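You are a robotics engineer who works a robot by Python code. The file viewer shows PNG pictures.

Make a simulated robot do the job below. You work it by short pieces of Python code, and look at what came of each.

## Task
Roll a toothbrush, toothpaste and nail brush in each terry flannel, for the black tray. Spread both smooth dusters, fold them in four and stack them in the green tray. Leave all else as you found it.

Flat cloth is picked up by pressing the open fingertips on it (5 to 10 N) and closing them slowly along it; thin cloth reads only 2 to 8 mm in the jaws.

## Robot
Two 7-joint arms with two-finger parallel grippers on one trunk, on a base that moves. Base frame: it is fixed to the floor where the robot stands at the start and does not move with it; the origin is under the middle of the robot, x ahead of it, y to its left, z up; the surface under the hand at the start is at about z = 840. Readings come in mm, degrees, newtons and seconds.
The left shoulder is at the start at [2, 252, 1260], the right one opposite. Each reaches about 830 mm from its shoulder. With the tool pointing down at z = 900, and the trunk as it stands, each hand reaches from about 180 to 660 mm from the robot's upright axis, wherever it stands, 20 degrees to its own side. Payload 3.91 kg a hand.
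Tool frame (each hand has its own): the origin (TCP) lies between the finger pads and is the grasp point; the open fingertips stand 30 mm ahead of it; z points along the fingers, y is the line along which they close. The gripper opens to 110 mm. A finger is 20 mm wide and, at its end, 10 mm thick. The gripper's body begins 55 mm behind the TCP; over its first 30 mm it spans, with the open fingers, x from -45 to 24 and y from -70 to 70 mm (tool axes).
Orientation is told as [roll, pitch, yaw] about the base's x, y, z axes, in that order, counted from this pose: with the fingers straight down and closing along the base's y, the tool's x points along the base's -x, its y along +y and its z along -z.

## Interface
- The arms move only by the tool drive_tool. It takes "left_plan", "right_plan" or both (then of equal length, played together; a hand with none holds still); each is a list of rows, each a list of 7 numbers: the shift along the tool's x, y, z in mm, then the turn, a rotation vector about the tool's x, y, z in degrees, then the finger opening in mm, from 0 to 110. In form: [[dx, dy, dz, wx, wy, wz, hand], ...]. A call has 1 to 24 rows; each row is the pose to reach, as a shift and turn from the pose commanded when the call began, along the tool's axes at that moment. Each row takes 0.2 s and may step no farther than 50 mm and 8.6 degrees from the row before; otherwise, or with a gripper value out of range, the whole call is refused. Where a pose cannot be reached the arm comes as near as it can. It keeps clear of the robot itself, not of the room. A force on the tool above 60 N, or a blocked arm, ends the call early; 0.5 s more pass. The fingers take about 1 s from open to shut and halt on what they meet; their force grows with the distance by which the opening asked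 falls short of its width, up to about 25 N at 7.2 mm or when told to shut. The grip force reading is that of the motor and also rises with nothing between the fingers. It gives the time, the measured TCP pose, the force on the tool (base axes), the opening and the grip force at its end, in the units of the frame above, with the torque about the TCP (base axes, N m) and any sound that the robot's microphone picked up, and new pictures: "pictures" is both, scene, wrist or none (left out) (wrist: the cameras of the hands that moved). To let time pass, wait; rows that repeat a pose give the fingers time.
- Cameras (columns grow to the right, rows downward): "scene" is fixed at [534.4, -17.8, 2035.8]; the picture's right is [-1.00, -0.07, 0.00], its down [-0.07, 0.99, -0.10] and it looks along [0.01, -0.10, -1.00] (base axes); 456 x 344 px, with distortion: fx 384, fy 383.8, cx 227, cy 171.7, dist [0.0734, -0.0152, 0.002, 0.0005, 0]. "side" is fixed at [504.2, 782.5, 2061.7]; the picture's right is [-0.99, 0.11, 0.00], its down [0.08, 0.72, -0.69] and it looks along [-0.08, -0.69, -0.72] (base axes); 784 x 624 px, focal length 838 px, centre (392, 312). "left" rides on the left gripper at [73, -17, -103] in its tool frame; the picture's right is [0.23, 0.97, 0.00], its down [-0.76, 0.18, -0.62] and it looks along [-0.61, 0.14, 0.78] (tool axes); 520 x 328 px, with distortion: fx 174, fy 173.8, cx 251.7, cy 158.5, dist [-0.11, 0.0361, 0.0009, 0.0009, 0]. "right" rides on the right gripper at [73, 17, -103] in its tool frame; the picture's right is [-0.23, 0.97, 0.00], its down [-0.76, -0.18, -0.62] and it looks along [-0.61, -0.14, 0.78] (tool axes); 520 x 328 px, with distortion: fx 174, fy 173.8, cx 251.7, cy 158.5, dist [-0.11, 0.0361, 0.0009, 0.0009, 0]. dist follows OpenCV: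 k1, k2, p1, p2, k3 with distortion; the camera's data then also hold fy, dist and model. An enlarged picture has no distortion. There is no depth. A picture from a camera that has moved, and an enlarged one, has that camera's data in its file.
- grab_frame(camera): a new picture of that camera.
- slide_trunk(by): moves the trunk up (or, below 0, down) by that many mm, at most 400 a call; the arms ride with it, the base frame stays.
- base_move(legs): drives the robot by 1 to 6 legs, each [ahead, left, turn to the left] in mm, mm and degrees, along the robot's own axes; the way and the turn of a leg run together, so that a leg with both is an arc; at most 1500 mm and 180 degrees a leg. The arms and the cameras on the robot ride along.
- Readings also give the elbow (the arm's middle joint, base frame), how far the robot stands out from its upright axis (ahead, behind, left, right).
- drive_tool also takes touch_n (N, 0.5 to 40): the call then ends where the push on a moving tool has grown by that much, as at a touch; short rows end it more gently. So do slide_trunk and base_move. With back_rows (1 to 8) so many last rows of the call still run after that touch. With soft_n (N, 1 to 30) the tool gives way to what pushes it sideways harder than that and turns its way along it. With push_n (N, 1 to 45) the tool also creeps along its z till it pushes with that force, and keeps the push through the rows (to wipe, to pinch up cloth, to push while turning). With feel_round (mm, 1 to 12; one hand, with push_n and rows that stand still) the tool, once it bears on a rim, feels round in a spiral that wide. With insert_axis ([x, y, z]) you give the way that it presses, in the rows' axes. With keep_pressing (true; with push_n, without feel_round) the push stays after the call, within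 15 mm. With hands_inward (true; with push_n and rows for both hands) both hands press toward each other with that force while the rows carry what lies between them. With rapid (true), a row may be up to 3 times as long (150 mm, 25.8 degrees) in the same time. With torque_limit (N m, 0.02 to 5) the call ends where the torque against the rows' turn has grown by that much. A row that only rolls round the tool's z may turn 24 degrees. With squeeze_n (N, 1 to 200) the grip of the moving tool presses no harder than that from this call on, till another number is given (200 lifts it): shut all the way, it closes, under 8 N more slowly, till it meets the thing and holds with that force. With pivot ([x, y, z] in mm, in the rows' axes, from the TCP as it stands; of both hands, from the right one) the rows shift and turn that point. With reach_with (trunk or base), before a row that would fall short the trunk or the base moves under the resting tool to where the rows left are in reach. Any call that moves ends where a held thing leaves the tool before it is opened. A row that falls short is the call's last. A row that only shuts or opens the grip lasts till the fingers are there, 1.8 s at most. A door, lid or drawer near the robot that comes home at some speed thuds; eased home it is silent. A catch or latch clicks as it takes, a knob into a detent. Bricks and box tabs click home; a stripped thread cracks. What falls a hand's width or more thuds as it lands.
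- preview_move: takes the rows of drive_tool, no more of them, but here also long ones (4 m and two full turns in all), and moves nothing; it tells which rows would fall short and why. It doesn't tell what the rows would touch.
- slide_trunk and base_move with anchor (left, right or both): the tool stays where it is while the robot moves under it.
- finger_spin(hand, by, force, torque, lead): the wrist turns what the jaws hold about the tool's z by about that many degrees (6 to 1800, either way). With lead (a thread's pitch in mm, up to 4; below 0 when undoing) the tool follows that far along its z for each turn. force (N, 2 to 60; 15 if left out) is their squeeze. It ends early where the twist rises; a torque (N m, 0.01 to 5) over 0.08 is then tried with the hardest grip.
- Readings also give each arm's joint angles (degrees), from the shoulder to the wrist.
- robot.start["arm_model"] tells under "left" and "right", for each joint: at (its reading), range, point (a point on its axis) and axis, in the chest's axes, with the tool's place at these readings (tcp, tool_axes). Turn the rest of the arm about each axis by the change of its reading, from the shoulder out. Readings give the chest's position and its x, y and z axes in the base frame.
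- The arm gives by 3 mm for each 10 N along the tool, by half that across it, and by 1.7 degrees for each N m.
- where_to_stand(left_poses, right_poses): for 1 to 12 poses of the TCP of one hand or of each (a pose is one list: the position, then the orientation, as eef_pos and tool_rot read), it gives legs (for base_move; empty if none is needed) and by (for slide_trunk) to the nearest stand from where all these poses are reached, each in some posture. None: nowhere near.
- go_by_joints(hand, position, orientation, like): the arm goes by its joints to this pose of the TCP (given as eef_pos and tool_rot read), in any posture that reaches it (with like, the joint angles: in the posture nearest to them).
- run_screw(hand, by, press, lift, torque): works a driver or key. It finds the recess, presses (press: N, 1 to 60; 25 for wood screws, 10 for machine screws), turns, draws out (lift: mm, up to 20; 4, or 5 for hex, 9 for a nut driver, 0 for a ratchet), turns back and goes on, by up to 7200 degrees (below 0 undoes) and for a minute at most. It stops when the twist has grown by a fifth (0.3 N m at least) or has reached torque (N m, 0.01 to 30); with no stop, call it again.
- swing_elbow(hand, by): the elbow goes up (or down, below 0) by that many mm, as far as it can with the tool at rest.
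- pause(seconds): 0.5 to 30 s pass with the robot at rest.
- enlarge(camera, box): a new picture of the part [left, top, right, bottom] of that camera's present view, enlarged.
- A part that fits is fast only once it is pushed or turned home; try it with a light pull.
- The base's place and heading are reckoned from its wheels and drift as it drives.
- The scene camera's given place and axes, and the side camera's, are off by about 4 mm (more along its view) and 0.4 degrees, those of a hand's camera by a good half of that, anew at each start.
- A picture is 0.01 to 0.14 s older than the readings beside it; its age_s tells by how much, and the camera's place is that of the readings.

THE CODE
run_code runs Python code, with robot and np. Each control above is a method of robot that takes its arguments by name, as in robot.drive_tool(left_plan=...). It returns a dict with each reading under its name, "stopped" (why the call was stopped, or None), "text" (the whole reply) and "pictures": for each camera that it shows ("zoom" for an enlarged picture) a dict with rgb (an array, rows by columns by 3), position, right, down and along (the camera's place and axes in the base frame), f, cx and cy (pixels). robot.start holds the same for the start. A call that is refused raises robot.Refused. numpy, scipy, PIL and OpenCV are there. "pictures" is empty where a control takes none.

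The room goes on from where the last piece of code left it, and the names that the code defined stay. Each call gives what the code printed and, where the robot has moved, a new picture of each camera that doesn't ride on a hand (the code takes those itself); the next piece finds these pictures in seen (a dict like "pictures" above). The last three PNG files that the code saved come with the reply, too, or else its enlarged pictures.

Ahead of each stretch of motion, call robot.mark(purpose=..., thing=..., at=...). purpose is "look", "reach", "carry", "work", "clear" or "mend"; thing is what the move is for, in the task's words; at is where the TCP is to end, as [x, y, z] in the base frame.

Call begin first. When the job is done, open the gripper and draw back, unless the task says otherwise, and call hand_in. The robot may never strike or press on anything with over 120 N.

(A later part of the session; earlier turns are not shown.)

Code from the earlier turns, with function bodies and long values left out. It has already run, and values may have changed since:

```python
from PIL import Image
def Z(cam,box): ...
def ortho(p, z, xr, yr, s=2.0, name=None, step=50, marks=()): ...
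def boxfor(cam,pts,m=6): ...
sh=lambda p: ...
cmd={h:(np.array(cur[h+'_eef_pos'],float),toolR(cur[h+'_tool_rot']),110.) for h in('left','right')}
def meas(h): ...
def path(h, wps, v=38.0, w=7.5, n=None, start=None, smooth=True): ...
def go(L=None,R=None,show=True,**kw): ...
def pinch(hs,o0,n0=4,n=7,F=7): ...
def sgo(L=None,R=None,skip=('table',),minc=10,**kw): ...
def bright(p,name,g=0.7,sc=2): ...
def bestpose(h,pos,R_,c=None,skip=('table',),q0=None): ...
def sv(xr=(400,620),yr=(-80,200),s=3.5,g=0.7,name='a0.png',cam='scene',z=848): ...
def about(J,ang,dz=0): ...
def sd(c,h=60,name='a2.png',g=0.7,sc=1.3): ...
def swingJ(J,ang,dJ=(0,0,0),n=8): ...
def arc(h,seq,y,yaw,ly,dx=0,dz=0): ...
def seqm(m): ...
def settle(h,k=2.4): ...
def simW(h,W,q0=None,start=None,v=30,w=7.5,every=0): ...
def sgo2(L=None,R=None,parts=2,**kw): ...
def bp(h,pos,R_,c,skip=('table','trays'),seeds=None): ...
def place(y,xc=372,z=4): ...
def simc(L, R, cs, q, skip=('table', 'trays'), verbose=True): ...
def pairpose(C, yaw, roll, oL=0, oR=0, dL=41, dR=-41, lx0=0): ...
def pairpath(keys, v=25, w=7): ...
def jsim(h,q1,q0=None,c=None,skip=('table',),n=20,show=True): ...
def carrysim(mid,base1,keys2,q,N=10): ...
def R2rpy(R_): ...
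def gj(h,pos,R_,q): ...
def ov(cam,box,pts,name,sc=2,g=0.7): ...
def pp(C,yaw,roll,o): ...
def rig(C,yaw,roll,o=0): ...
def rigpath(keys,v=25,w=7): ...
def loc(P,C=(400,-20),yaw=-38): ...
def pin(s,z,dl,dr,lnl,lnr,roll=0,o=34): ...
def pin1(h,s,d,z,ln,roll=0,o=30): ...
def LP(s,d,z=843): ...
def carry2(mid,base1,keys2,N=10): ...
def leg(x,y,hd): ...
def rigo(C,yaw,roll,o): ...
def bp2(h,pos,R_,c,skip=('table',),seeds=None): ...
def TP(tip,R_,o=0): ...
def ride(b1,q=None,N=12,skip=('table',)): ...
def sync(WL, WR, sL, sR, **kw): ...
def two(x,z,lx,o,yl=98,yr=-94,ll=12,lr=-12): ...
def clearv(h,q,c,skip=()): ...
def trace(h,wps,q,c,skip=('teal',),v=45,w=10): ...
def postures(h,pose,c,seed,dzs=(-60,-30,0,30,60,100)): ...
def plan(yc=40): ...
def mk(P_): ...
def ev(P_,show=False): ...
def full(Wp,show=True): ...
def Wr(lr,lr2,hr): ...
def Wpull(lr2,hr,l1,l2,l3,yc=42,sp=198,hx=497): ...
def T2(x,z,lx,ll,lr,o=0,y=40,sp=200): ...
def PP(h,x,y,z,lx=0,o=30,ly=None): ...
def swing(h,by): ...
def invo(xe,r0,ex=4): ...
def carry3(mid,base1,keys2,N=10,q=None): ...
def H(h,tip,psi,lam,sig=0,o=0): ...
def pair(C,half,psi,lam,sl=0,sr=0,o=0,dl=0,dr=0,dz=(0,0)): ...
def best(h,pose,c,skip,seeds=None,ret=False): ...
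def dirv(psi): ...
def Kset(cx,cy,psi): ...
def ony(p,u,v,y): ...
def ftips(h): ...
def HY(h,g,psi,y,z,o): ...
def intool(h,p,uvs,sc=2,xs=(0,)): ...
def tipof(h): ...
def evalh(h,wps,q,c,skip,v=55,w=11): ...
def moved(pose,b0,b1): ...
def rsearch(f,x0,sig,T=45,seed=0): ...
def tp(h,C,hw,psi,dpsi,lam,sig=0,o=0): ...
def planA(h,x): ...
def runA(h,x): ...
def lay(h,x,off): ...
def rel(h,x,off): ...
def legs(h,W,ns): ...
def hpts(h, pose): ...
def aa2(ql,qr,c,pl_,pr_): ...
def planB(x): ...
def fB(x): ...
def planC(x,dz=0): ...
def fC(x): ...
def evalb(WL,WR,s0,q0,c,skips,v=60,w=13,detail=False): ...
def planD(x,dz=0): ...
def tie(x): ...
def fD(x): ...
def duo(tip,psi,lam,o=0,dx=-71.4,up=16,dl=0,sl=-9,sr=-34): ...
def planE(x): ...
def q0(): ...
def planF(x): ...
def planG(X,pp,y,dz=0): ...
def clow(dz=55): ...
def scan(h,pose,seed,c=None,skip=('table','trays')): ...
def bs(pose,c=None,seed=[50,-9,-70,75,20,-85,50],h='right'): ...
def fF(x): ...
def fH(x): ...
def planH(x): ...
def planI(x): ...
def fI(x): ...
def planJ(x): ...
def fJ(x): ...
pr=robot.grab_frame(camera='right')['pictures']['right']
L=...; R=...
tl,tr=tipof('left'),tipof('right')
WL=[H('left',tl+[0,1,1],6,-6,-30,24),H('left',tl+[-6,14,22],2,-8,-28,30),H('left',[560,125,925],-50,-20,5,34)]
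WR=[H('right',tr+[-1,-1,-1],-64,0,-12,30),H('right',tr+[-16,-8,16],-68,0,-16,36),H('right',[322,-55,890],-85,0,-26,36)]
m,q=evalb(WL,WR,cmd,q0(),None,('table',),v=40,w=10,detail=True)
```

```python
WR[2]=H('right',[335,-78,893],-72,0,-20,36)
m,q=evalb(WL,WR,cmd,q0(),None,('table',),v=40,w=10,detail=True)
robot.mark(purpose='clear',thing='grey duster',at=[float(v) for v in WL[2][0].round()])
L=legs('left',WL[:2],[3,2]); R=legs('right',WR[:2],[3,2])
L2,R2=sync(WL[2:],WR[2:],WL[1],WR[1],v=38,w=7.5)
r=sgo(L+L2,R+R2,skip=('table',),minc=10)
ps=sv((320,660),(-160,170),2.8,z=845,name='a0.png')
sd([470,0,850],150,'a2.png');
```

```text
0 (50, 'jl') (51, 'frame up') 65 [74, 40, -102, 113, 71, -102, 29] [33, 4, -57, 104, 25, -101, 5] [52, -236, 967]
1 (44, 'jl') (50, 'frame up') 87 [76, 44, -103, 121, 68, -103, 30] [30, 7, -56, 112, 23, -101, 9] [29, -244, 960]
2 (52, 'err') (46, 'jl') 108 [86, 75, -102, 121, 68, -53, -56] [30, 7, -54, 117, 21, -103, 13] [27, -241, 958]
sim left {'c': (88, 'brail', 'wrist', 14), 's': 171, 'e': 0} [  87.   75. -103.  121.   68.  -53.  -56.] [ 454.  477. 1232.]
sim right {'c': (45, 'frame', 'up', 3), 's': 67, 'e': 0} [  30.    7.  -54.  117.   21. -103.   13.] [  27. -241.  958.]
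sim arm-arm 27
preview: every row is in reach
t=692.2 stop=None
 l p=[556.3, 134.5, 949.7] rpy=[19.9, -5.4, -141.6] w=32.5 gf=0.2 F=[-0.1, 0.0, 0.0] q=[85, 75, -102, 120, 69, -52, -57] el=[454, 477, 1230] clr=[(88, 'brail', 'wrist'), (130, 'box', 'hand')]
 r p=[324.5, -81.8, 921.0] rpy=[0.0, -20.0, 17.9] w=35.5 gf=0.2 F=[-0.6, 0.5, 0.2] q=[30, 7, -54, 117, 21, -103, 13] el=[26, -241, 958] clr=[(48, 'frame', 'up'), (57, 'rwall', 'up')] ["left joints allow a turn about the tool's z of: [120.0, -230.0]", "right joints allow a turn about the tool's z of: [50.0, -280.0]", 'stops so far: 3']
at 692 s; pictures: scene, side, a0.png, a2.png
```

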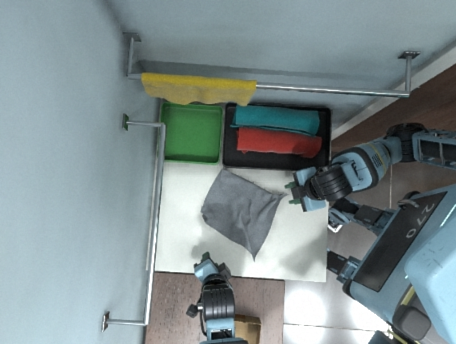

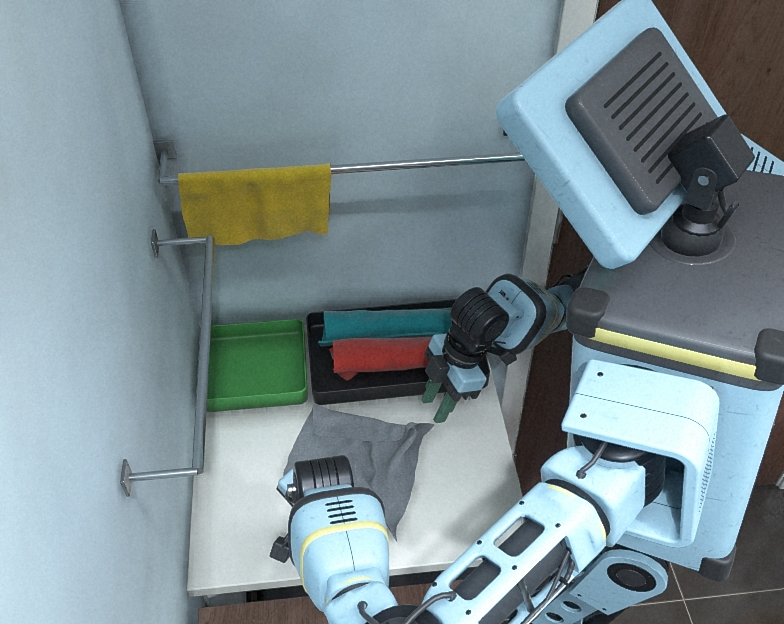

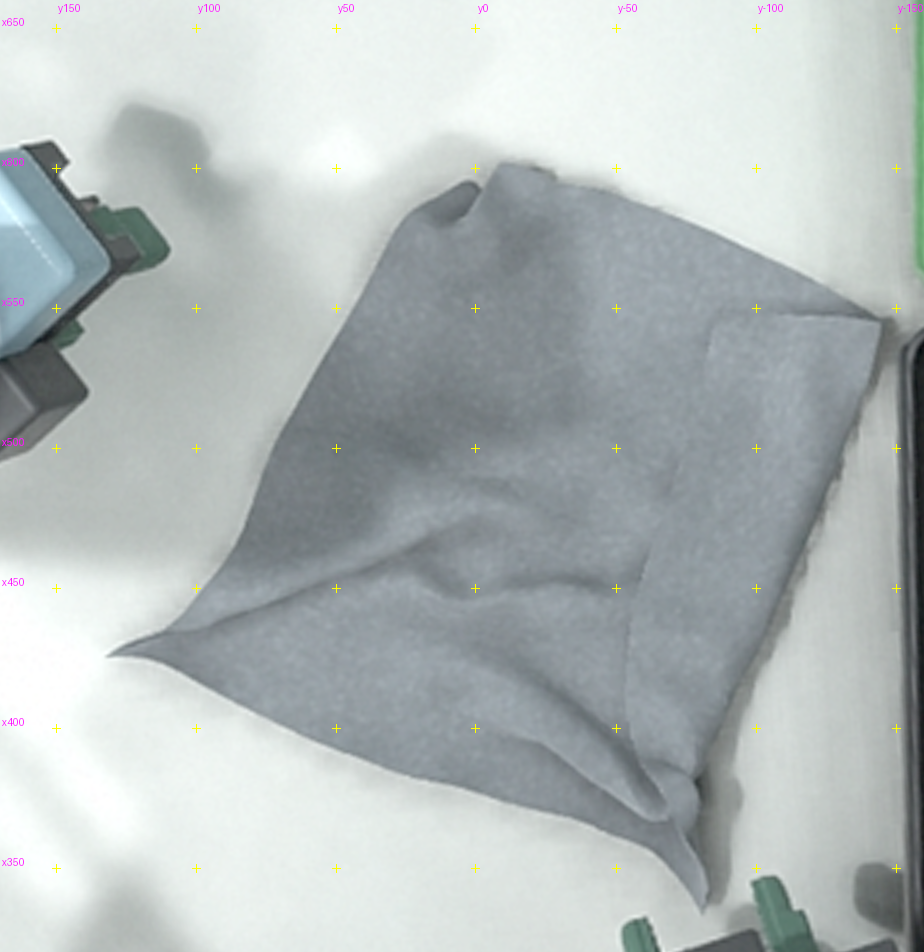

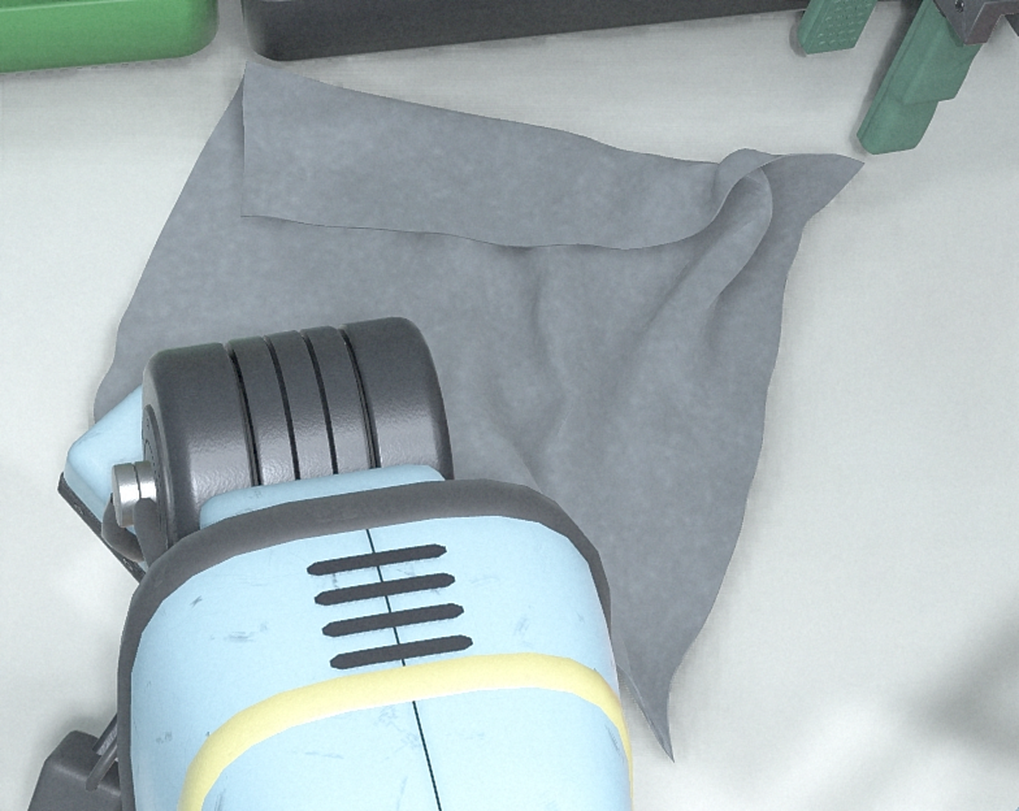

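```python
PR1=np.array([394,17.5,0.]); PL1=np.array([569,-87,0.])
def planK(x):
    def both(Cc,th,half,z,yl,yr):
        Cc=np.array([Cc[0],Cc[1],z]); e=dirv(th)
        return H('left',Cc+e*half,th-90+yl[0],yl[1],yl[2],0),H('right',Cc-e*half+[-4,0,0],th-90+yr[0],yr[1],yr[2],0)
    K=[(H('left',[590,-20,905],-95,-8,5,34),H('right',[365,-25,888],-92,0,-20,34)),
       (H('left',PL1+[0,0,866],-114,0,3,32),H('right',PR1+[0,0,866],-109,0,-14+x[0],34)),
       (H('left',PL1+[0,0,844],-114,0,3,32),H('right',PR1+[0,0,845],-109,0,-14+x[0],34)),
       both((490+x[1],-35+x[2]),-24+x[3],109,915,(x[4],x[5],x[6]),(x[7],-8+x[8],-22+x[9])),
       both((510+x[10],-25+x[11]),20+x[12],111,988,(x[13],-20+x[14],x[15]),(x[16],-30+x[17],-22+x[18])),
       both((578,-15),86,112,975,(-8+x[19],-32+x[20],x[21]),(-8+x[22],-46+x[23],-3+x[24])),
       both((552,-13),86,112,932,(-8+x[19],-30+x[25],x[21]),(-8+x[22],-38+x[26],-3+x[24])),
       both((490,-9),86,112,868,(x[27],-25,-8+x[28]),(x[29],-26,-8+x[30])),
       both((464,-7),86,112,852,(x[27],-24,-8+x[28]),(x[29],-24,-8+x[30]))]
    return [k[0] for k in K],[k[1] for k in K]
m,q=evalb(*planK(np.zeros(31)),cmd,q0(),None,('table',),detail=True)
sK=np.array([3,10,10,5]+[6,8,8]*2+[10,10,8]+[6,8,8]*2+[6,8,8]*2+[6,6]+[5,6,5,6],float); print(len(sK))
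```

```text
0 (27, 'brail fore') (45, 'jl') 197 [89, 40, -101, 83, 93, -67, -110] [37, -1, -66, 107, 15, -103, 42] [80, -215, 976]
1 (43, 'brail fore') (37, 'j2') 98 [87, 22, -104, 68, 90, -71, -124] [54, -9, -82, 89, 32, -97, 74] [160, -211, 1041]
2 (54, 'err') (39, 'j2') 97 [85, 21, -105, 66, 89, -69, -125] [53, -9, -83, 87, 31, -95, 74] [155, -209, 1035]
3 (36, 'brail fore') (16, 'j2') 115 [92, 26, -104, 73, 90, -73, -123] [58, -12, -85, 93, 28, -111, 81] [179, -198, 1059]
4 (11, 'brail wrist') (-3, 'frame up') 141 [96, 55, -99, 102, 83, -60, -78] [78, -1, -93, 110, 36, -105, 46] [198, -290, 1151]
5 (39, 'brail wrist') (-30, 'frame up') 132 [91, 63, -102, 128, 44, -78, 4] [89, 3, -104, 85, 37, -58, -8] [199, -317, 1208]
6 (54, 'err') (-29, 'frame up') 137 [86, 62, -105, 128, 39, -77, 9] [87, 3, -105, 84, 43, -58, -12] [197, -317, 1196]
7 (54, 'err') (-53, 'frame up') 126 [78, 49, -107, 125, 40, -90, 26] [84, 9, -108, 87, 57, -49, -27] [174, -344, 1177]
8 (54, 'err') (-53, 'frame up') 126 [75, 48, -108, 126, 38, -91, 30] [83, 11, -109, 91, 55, -50, -25] [166, -350, 1170]
31
at 692 s; pictures: none, as the robot has not moved
```

```python
def fK(x):
    if abs(x[0])>6: return -1e9
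    WL,WR=planK(x); m,_=evalb(WL[2:],WR[2:],{'left':WL[1],'right':WR[1]},qK,None,('table',),v=80,w=20); return np.minimum(m,34).min()*2+np.minimum(m,34).mean()*4-0.15*np.sum((x/sK)**2)
WL,WR=planK(np.zeros(31)); _,qK=evalb(WL[:2],WR[:2],cmd,q0(),None,('table',))
x0=np.zeros(31); x0[9]=-14; x0[8]=8; x0[18]=-18; x0[17]=8; x0[14]=-15
xK=rsearch(fK,x0,sK*.8,T=150); print(xK.round(0))
WL,WR=planK(xK); m,q=evalb(WL,WR,cmd,q0(),None,('table',),detail=True)
```

```text
evals 831 score 159.9
[ -1.   1. -16.  -0. -13. -19. -14.  15.   4.   2.  22.  42.   2.  21.
 -20.   0.  -6.   9.   0.   9. -13.   5. -17. -11.  13.   2.   2.  -4.
   3. -19.  23.]
0 (27, 'brail fore') (45, 'jl') 197 [89, 40, -101, 83, 93, -67, -110] [37, -1, -66, 107, 15, -103, 42] [80, -215, 976]
1 (43, 'brail fore') (38, 'j2') 100 [87, 22, -104, 68, 90, -71, -124] [54, -9, -82, 89, 31, -98, 74] [159, -210, 1039]
2 (54, 'err') (39, 'j2') 100 [85, 21, -105, 66, 89, -69, -125] [52, -8, -83, 87, 30, -95, 74] [154, -209, 1033]
3 (42, 'brail fore') (43, 'frame up') 111 [86, 38, -98, 85, 87, -51, -135] [59, -5, -83, 100, 33, -103, 69] [166, -242, 1060]
4 (43, 'brail fore') (29, 'frame up') 143 [82, 70, -91, 118, 49, -48, -42] [74, -6, -85, 102, 38, -103, 45] [204, -258, 1131]
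5 (45, 'jl') (22, 'j2') 35 [72, 62, -89, 132, 21, -88, 14] [75, -11, -94, 72, 13, -89, 0] [216, -230, 1139]
6 (53, 'jl') (26, 'j2') 43 [71, 63, -87, 127, 40, -81, 10] [73, -11, -88, 68, 28, -89, -11] [213, -232, 1132]
7 (54, 'err') (38, 'j2') 32 [65, 54, -93, 127, 34, -89, 16] [68, -7, -91, 73, 33, -92, -14] [194, -243, 1101]
8 (54, 'err') (32, 'frame up') 34 [63, 53, -95, 128, 31, -90, 19] [66, -5, -92, 77, 33, -93, -13] [184, -253, 1090]
at 692 s; pictures: none, as the robot has not moved
```

```python
robot.mark(purpose='reach',thing='grey duster',at=[569,-87,896])
WL,WR=planK(xK)
L,R=sync(WL[:2],WR[:2],cmd['left'],cmd['right'],v=38,w=7.5)
r=sgo(L,R,skip=('table',),minc=10)
pl=Z('left',[150,60,370,200]); ortho(pl,842,(510,630),(-160,0),6,'a0.png',10)
pr=Z('right',[150,60,370,200]); ortho(pr,842,(340,460),(-70,90),6,'a1.png',10)
for n in('a0.png','a1.png'):
    I=Image.open(n); Image.fromarray((255*(np.array(I)/255.)**0.6).astype(np.uint8)).save(n)
```

```text
sim left {'c': (22, 'brail', 'fore', 6), 's': 189, 'e': 0} [  86.   22. -104.   68.   90.  -71. -124.] [ 505.  188. 1193.]
sim right {'c': (56, 'frame', 'up', 0), 's': 8, 'e': 0} [  42.  -11.  -71.   89.   17. -103.   62.] [ 127. -172. 1002.]
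sim arm-arm 70
preview: every row is in reach
t=695.8 stop=None
 l p=[570.1, -88.5, 893.2] rpy=[0.1, -3.3, 156.0] w=32.5 gf=0.0 F=[0.0, 0.0, -0.1] q=[86, 22, -103, 68, 89, -72, -124] el=[503, 187, 1189] clr=[(62, 'brail', 'fore'), (69, 'trays', 'hand')]
 r p=[386.1, 19.3, 895.2] rpy=[0.1, -14.4, -19.2] w=35.5 gf=0.1 F=[-0.8, 0.3, 0.1] q=[56, -8, -84, 89, 35, -96, 76] el=[165, -217, 1049] clr=[(63, 'frame', 'up'), (81, 'rwall', 'up')] ["left joints allow a turn about the tool's z of: [40.0, -290.0]", "right joints allow a turn about the tool's z of: [60.0, -270.0]", 'stops so far: 3']
at 696 s; pictures: scene, side, a0.png, a1.png
```

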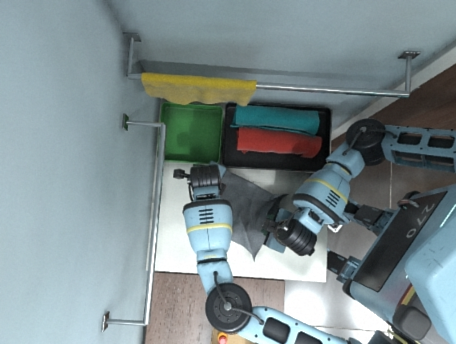

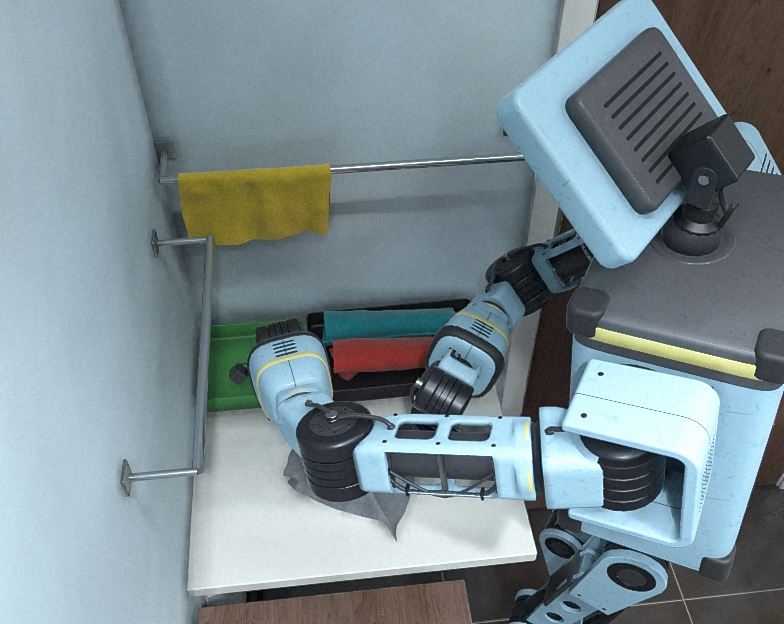

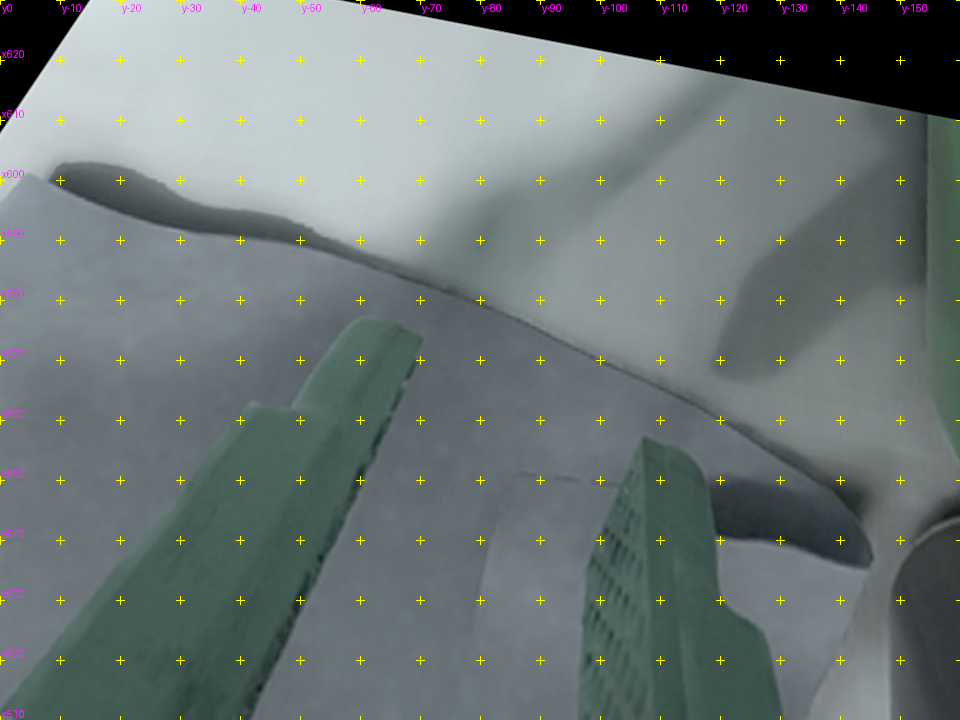

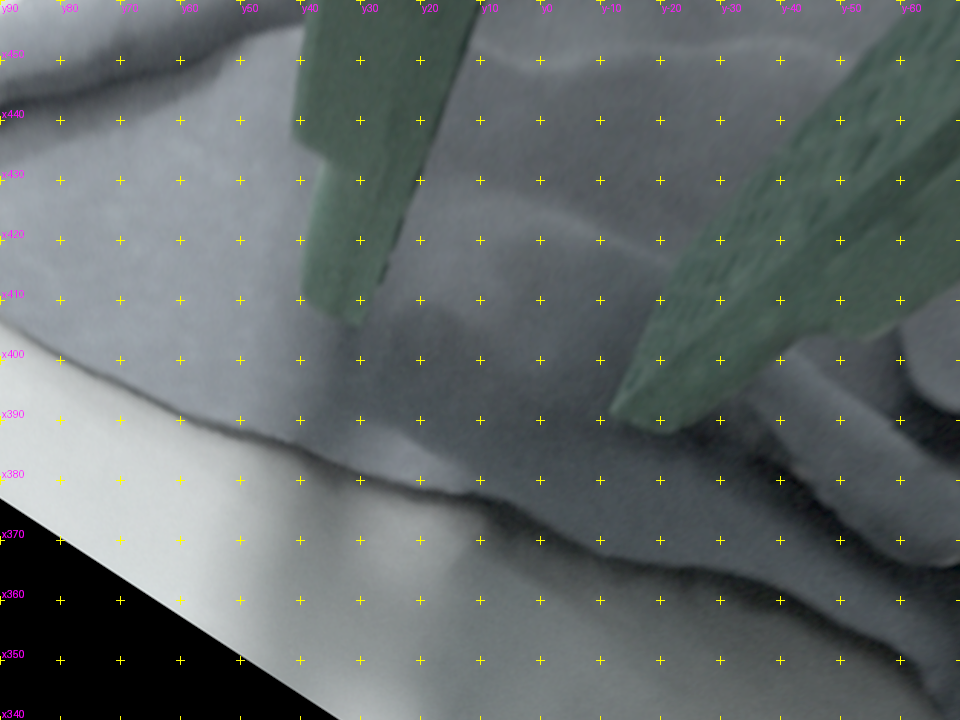

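```python
pz=Z('left',[235,95,335,165]); bright(pz,'a0.png',0.55,2)
bx=boxfor('scene',[[530,-155,845],[610,-155,845],[530,-60,845],[610,-60,845]])
I=Image.fromarray((255*(ps['rgb']/255.)**0.7).astype(np.uint8)); I.resize((I.width*2,I.height*2),Image.BICUBIC).save('a1.png')
for P in[(551.5,-85.5,842),(549,-141,842),(536,-145,842),(540,-120,842)]:
    o=np.array(pl['position']); dd=np.array(P)-o
    print(P,[(o+dd*(z-o[2])/dd[2]).round(1).tolist() for z in(846,850,854,858)])
```

```text
(551.5, -85.5, 842) [[554.1, -86.1, 846.0], [556.7, -86.6, 850.0], [559.2, -87.2, 854.0], [561.8, -87.8, 858.0]]
(549, -141, 842) [[551.6, -140.1, 846.0], [554.3, -139.2, 850.0], [556.9, -138.3, 854.0], [559.6, -137.4, 858.0]]
(536, -145, 842) [[539.0, -144.0, 846.0], [542.0, -143.0, 850.0], [545.0, -142.0, 854.0], [548.0, -140.9, 858.0]]
(540, -120, 842) [[542.9, -119.7, 846.0], [545.8, -119.3, 850.0], [548.6, -119.0, 854.0], [551.5, -118.6, 858.0]]
at 696 s; pictures: a0.png, a1.png
```

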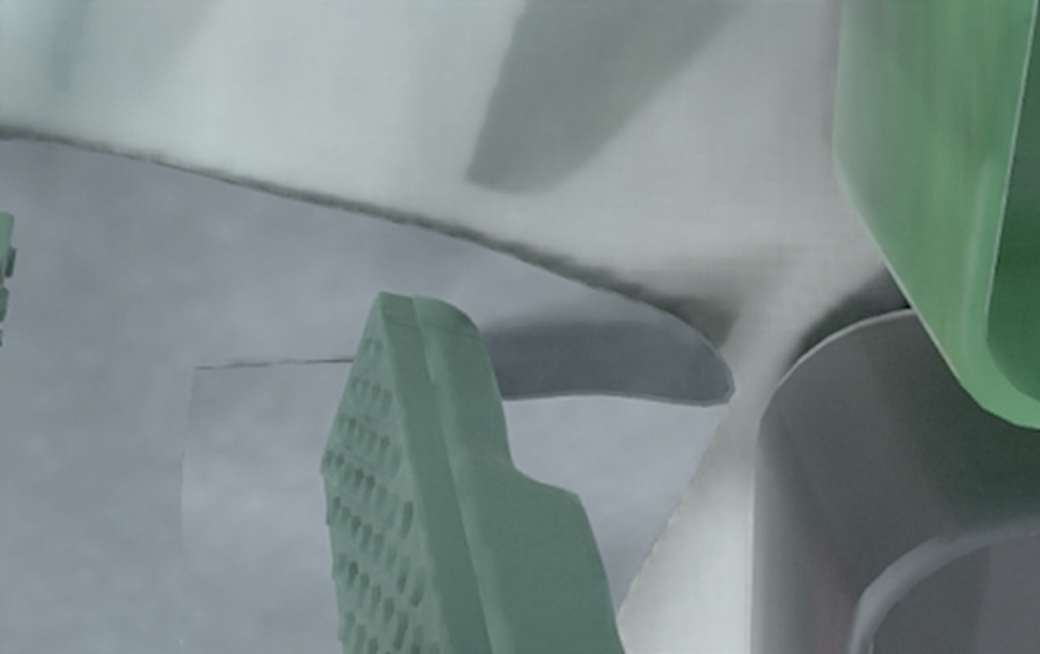

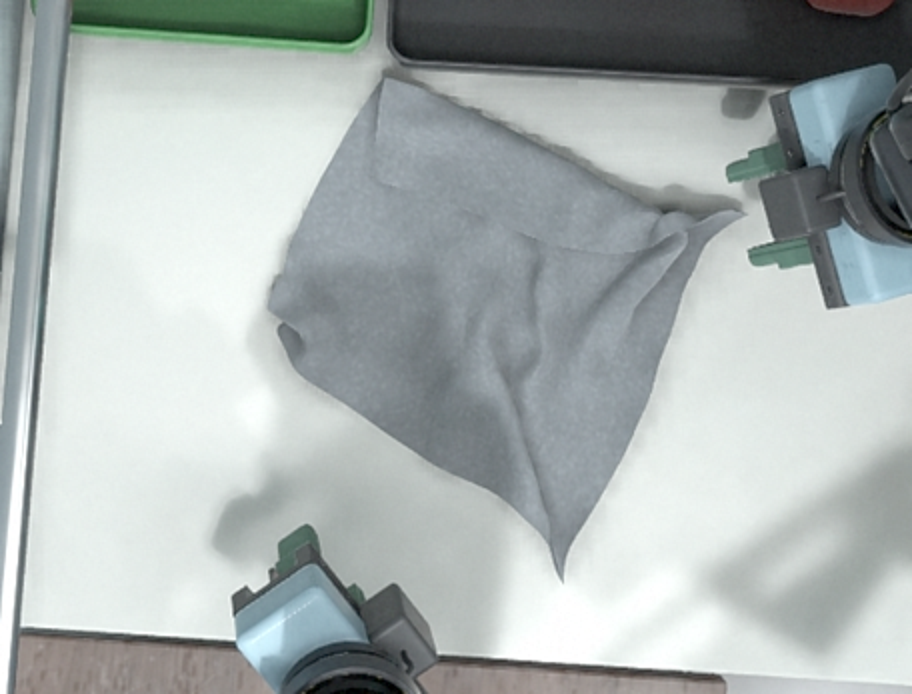

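```python
def mtip(h): p,R_=meas(h); return p+R_@[0,0,30]
eL=mtip('left')-tipof('left'); eR=mtip('right')-tipof('right'); print(eL,eR)
robot.mark(purpose='reach',thing='grey duster',at=[570,-91,872])
L=path('left',[H('left',np.array([568.7,-90.8,844.5])-eL,-115,0,2,32)],n=3); R=path('right',[H('right',np.array([390.5,17.8,846])-eR,-109,0,-12,34)],n=3)
r=sgo(L,R,skip=('table',),minc=10)
pl=Z('left',[150,60,370,200]); ortho(pl,842,(510,630),(-160,0),6,'a0.png',10)
pr=Z('right',[150,60,370,200]); ortho(pr,842,(340,460),(-70,90),6,'a1.png',10)
for n in('a0.png','a1.png'):
    I=Image.open(n); Image.fromarray((255*(np.array(I)/255.)**0.6).astype(np.uint8)).save(n)
print(mtip('left'),mtip('right'))
```

```text
[-0.49891493 -0.8454322  -2.75020888] [-0.83708573 -0.60412314  0.14254942]
sim left {'c': (53, 'trays', 'hand', 2), 's': 186, 'e': 0} [  84.   21. -104.   66.   88.  -70. -125.] [ 500.  183. 1181.]
sim right {'c': (65, 'frame', 'up', 0), 's': 76, 'e': 0.1} [ 55.  -9. -85.  86.  36. -94.  75.] [ 162. -213. 1044.]
sim arm-arm 61
preview: every row is in reach
t=697.1 stop=None
 l p=[570.5, -91.2, 874.1] rpy=[0.3, -2.6, 155.0] w=32.5 gf=0.1 F=[-0.1, 0.2, 0.3] q=[84, 21, -103, 65, 88, -70, -126] el=[499, 182, 1178] clr=[(51, 'trays', 'hand'), (74, 'brail', 'fore')]
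 r p=[384.7, 20.2, 875.1] rpy=[-0.1, -12.0, -19.1] w=34.5 gf=0.1 F=[-0.7, 0.2, 0.1] q=[55, -9, -84, 86, 35, -94, 75] el=[161, -212, 1043] clr=[(68, 'frame', 'up'), (86, 'rwall', 'up')] ["left joints allow a turn about the tool's z of: [40.0, -290.0]", "right joints allow a turn about the tool's z of: [60.0, -270.0]", 'stops so far: 3']
[569.20024761 -90.76723291 844.13129372] [390.57683572  18.10955293 845.75561667]
at 697 s; pictures: scene, side, a0.png, a1.png
```

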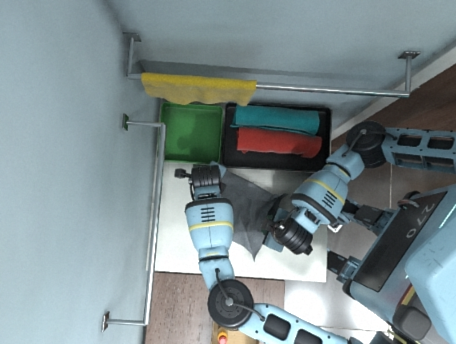

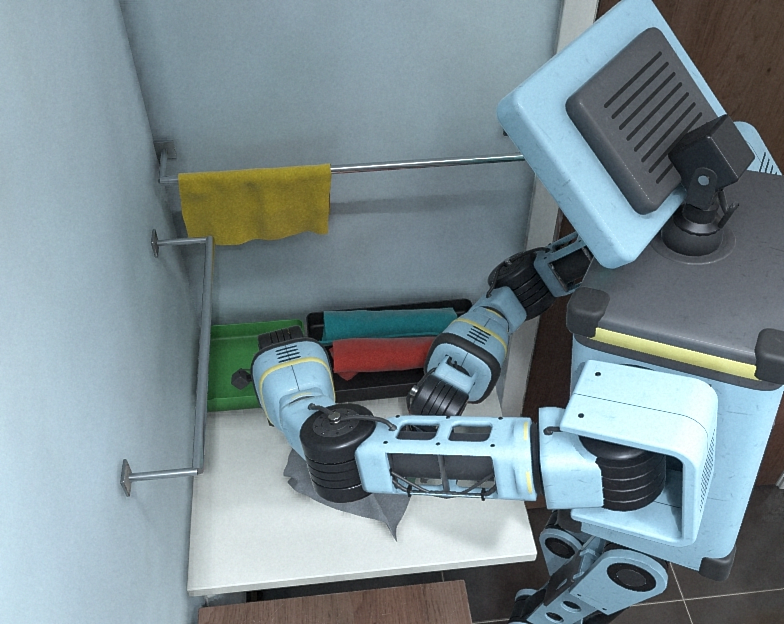

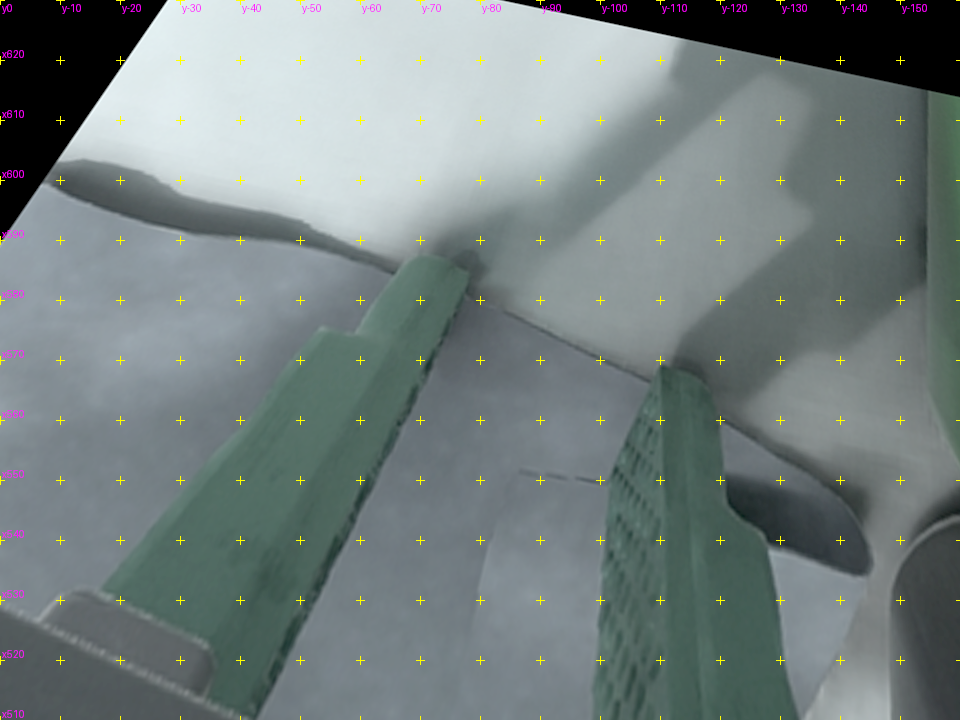

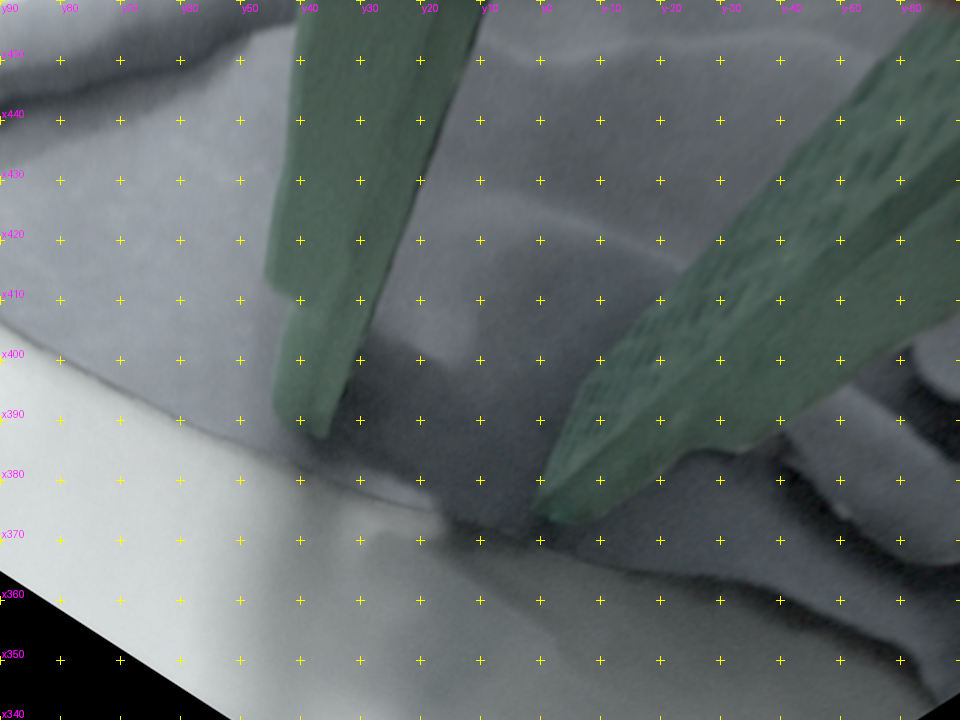

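```python
robot.mark(purpose='reach',thing='grey duster',at=[570,-91,870])
sh_=np.array([0.7,2,0])
PlL=[(cmd['left'][0],cmd['left'][1],o) for o in [32]*3+list(np.linspace(32,0,9)[1:])+[0]]
PlR=[(cmd['right'][0]+sh_,cmd['right'][1],o) for o in [34]*3+list(np.linspace(34,0,9)[1:])+[0]]
r=go(PlL,PlR,push_n=7)
bright(Z('left',[170,85,330,185]),'a0.png',0.6,2); bright(Z('right',[170,85,330,185]),'a1.png',0.6,2)
```

```text
t=701.5 stop=None
 l p=[569.6, -91.1, 870.7] rpy=[0.6, -1.9, 154.9] w=0.0 gf=15.9 F=[0.7, -0.1, 7.6] q=[83, 21, -103, 66, 87, -69, -126] el=[499, 183, 1176] clr=[(48, 'trays', 'hand'), (77, 'brail', 'fore')]
 r p=[386.4, 22.3, 872.9] rpy=[0.2, -12.0, -19.1] w=2.0 gf=15.4 F=[-0.7, 0.6, 6.2] q=[54, -9, -84, 85, 35, -94, 74] el=[161, -210, 1042] clr=[(70, 'frame', 'up'), (88, 'rwall', 'up')] ["left joints allow a turn about the tool's z of: [40.0, -300.0]", "right joints allow a turn about the tool's z of: [50.0, -270.0]", 'stops so far: 3']
at 702 s; pictures: scene, side, a0.png, a1.png
```

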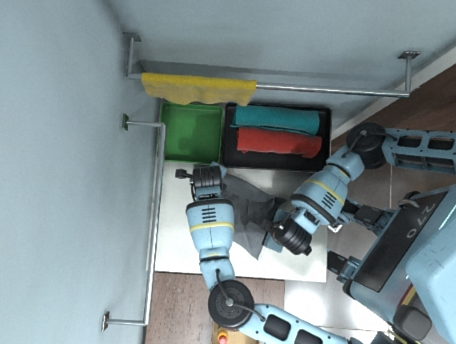

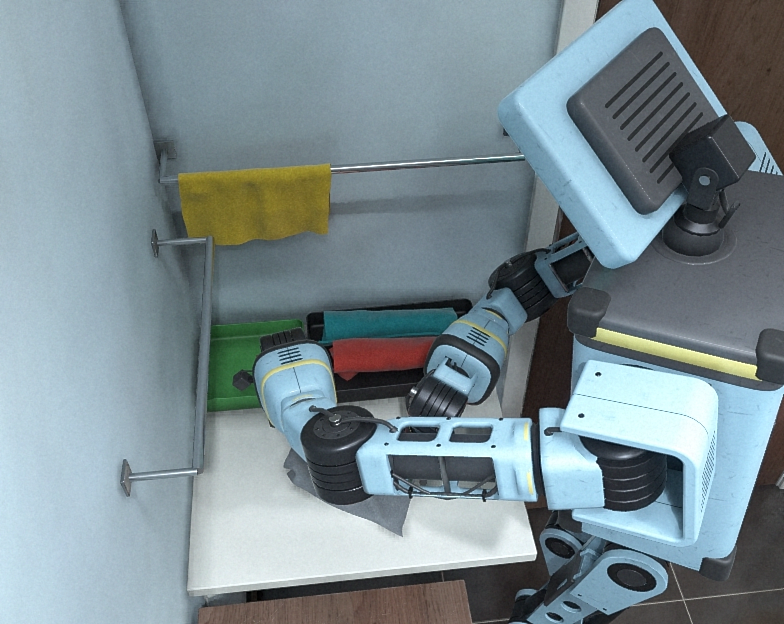

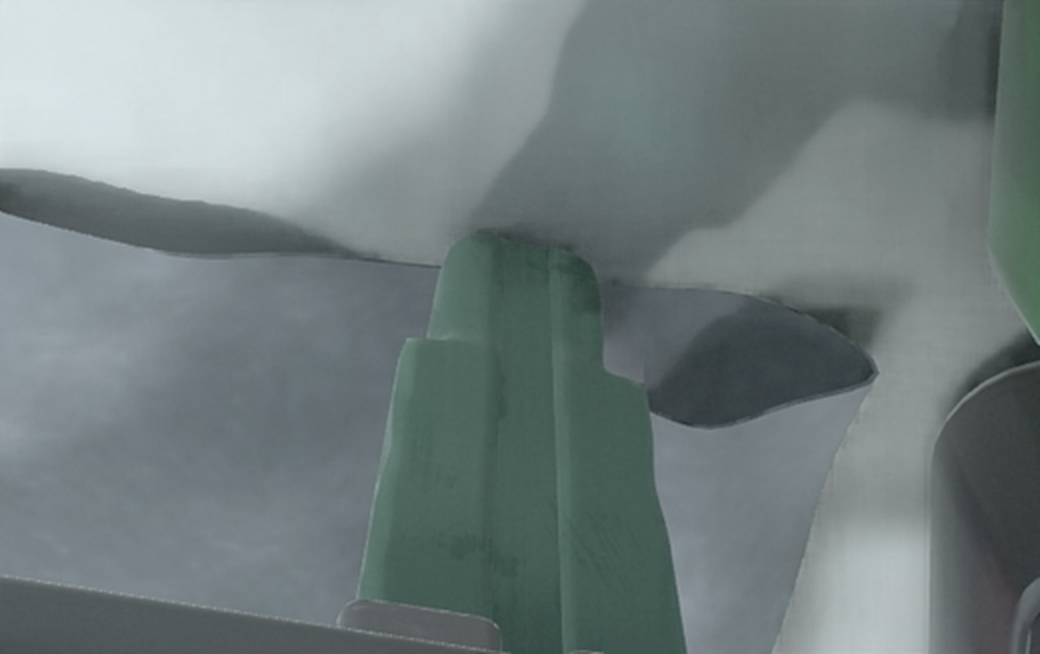

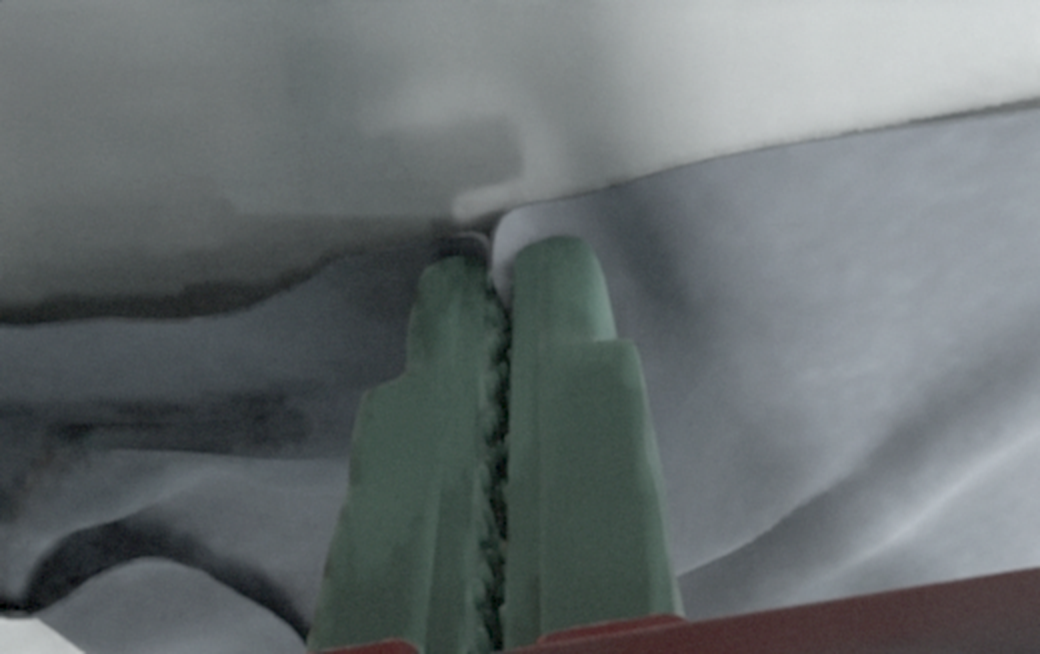

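```python
settle('right')
robot.mark(purpose='mend',thing='grey duster',at=[569,-91,876])
t0=mtip('left'); 
L=legs('left',[H('left',[t0[0],t0[1],842],-115,0,2,14),H('left',[t0[0],t0[1],844],-115,0,0,28),H('left',[t0[0],t0[1],848],-115,0,-2,42),H('left',[t0[0],t0[1],848],-115,0,-2,42)],[1,1,1,1])
r=sgo(L,None,skip=('table',),minc=10)
pl=Z('left',[150,60,370,200]); ortho(pl,842,(510,630),(-160,0),6,'a0.png',10)
for n in('a0.png',):
    I=Image.open(n); Image.fromarray((255*(np.array(I)/255.)**0.6).astype(np.uint8)).save(n)
bright(Z('left',[170,85,330,185]),'a1.png',0.6,2); print(mtip('left'))
```

```text
sim left {'c': (48, 'trays', 'hand', 0), 's': 185, 'e': 0} [  85.   22. -104.   71.   83.  -67. -120.] [ 503.  192. 1184.]
sim arm-arm 52
preview: every row is in reach
t=702.5 stop=None
 l p=[568.2, -89.7, 875.0] rpy=[-0.3, 1.6, 155.4] w=42.5 gf=0.0 F=[0.0, -0.2, 0.4] q=[84, 22, -104, 70, 83, -68, -120] el=[502, 191, 1181] clr=[(52, 'trays', 'hand'), (79, 'brail', 'fore')]
 r p=[386.5, 22.2, 872.9] rpy=[0.2, -12.0, -19.1] w=2.0 gf=15.3 F=[-1.4, 1.2, 5.8] q=[54, -9, -84, 85, 35, -94, 74] el=[162, -210, 1042] clr=[(70, 'frame', 'up'), (88, 'rwall', 'up')] ["left joints allow a turn about the tool's z of: [50.0, -290.0]", 'stops so far: 3']
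[569.02699936 -89.90587066 845.01210762]
at 703 s; pictures: scene, side, a0.png, a1.png
```

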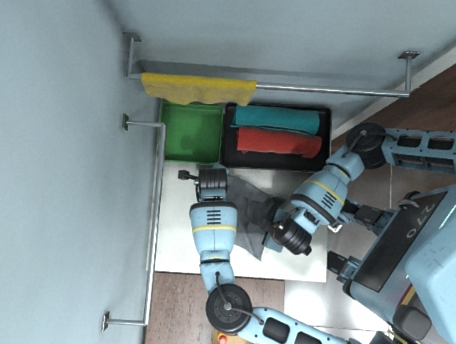

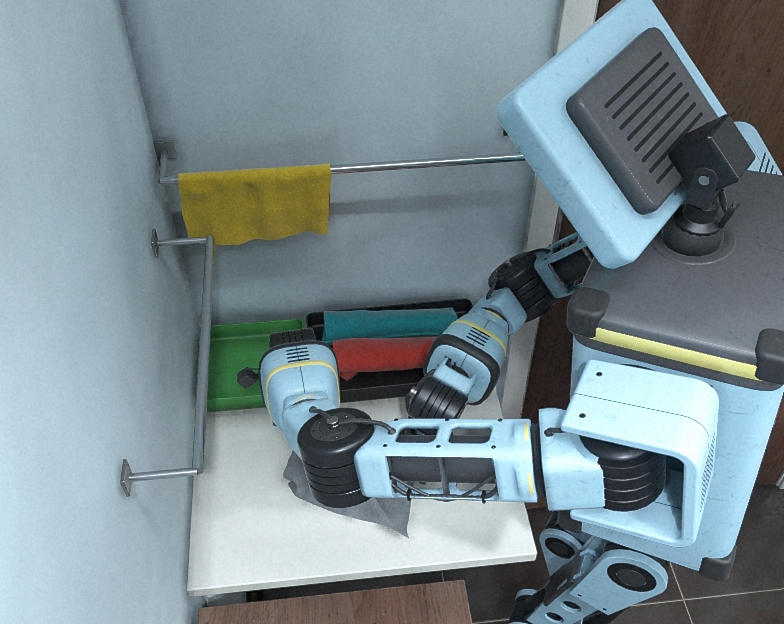

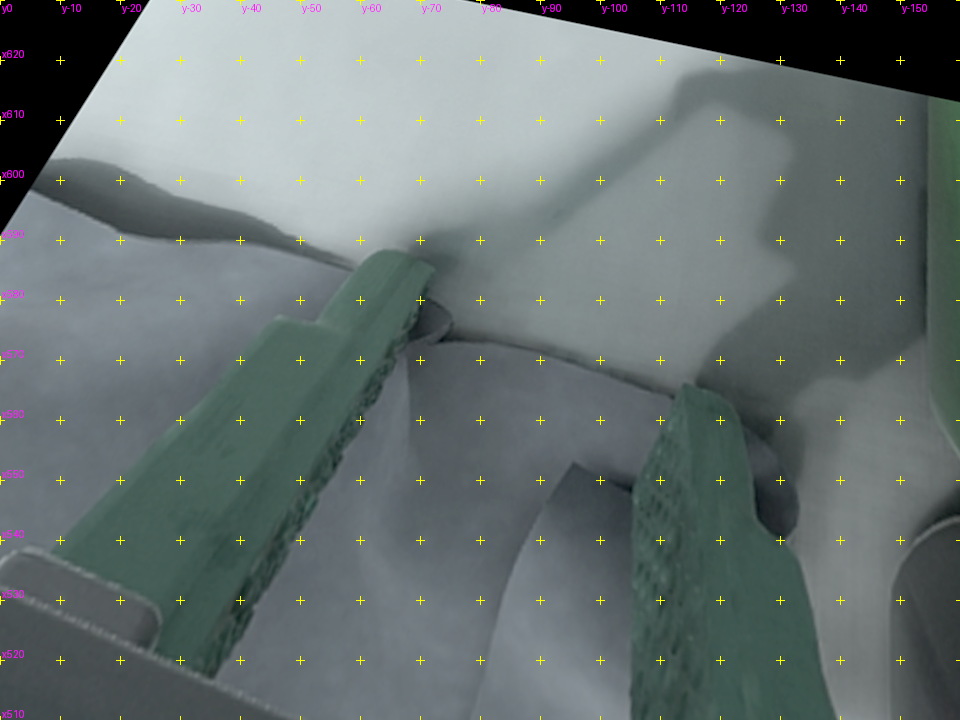

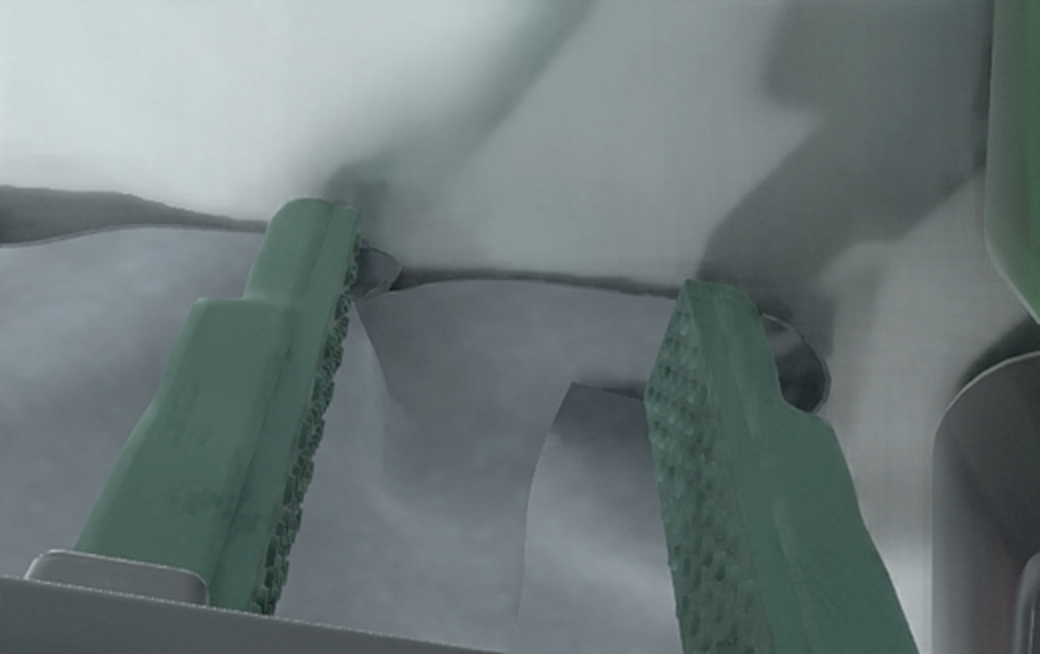

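```python
robot.mark(purpose='mend',thing='grey duster',at=[567,-83,871])
L=path('left',[H('left',tipof('left')+[-1,6.7,-1],-113,0,-4,42)],n=2)
r=go(L,None)
bright(Z('left',[170,85,330,185]),'a0.png',0.6,2); print(mtip('left'))
r=pinch(['left'],42,n0=3,n=9,F=7)
bright(Z('left',[170,85,330,185]),'a1.png',0.6,2); print(mtip('left'))
```

```text
t=703.2 stop=None
 l p=[565.1, -82.8, 873.9] rpy=[-0.3, 3.7, 157.2] w=42.5 gf=0.1 F=[-0.3, -0.2, 0.4] q=[84, 24, -105, 75, 80, -66, -115] el=[506, 201, 1183] clr=[(54, 'trays', 'hand'), (84, 'brail', 'fore')]
 r p=[386.5, 22.2, 872.9] rpy=[0.2, -12.0, -19.1] w=2.0 gf=15.2 F=[-1.4, 0.8, 6.0] q=[54, -9, -84, 85, 35, -94, 74] el=[162, -210, 1042] clr=[(70, 'frame', 'up'), (88, 'rwall', 'up')] ["left joints allow a turn about the tool's z of: [50.0, -290.0]", 'stops so far: 3']
[566.94554478 -83.40540271 843.96294183]
t=708.0 stop=None
 l p=[566.3, -83.6, 870.8] rpy=[0.0, 3.8, 157.1] w=2.2 gf=15.2 F=[-0.2, -0.2, 7.5] q=[84, 24, -105, 74, 80, -66, -116] el=[505, 201, 1180] clr=[(52, 'trays', 'hand'), (85, 'brail', 'fore')]
 r p=[386.4, 22.1, 872.9] rpy=[0.2, -12.0, -19.1] w=2.0 gf=15.6 F=[-0.6, 0.6, 6.5] q=[54, -9, -84, 85, 35, -94, 74] el=[161, -210, 1042] clr=[(70, 'frame', 'up'), (88, 'rwall', 'up')] ["left joints allow a turn about the tool's z of: [50.0, -290.0]", 'stops so far: 3']
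[568.13151649 -84.37366286 840.86595595]
at 708 s; pictures: scene, side, a0.png, a1.png
```

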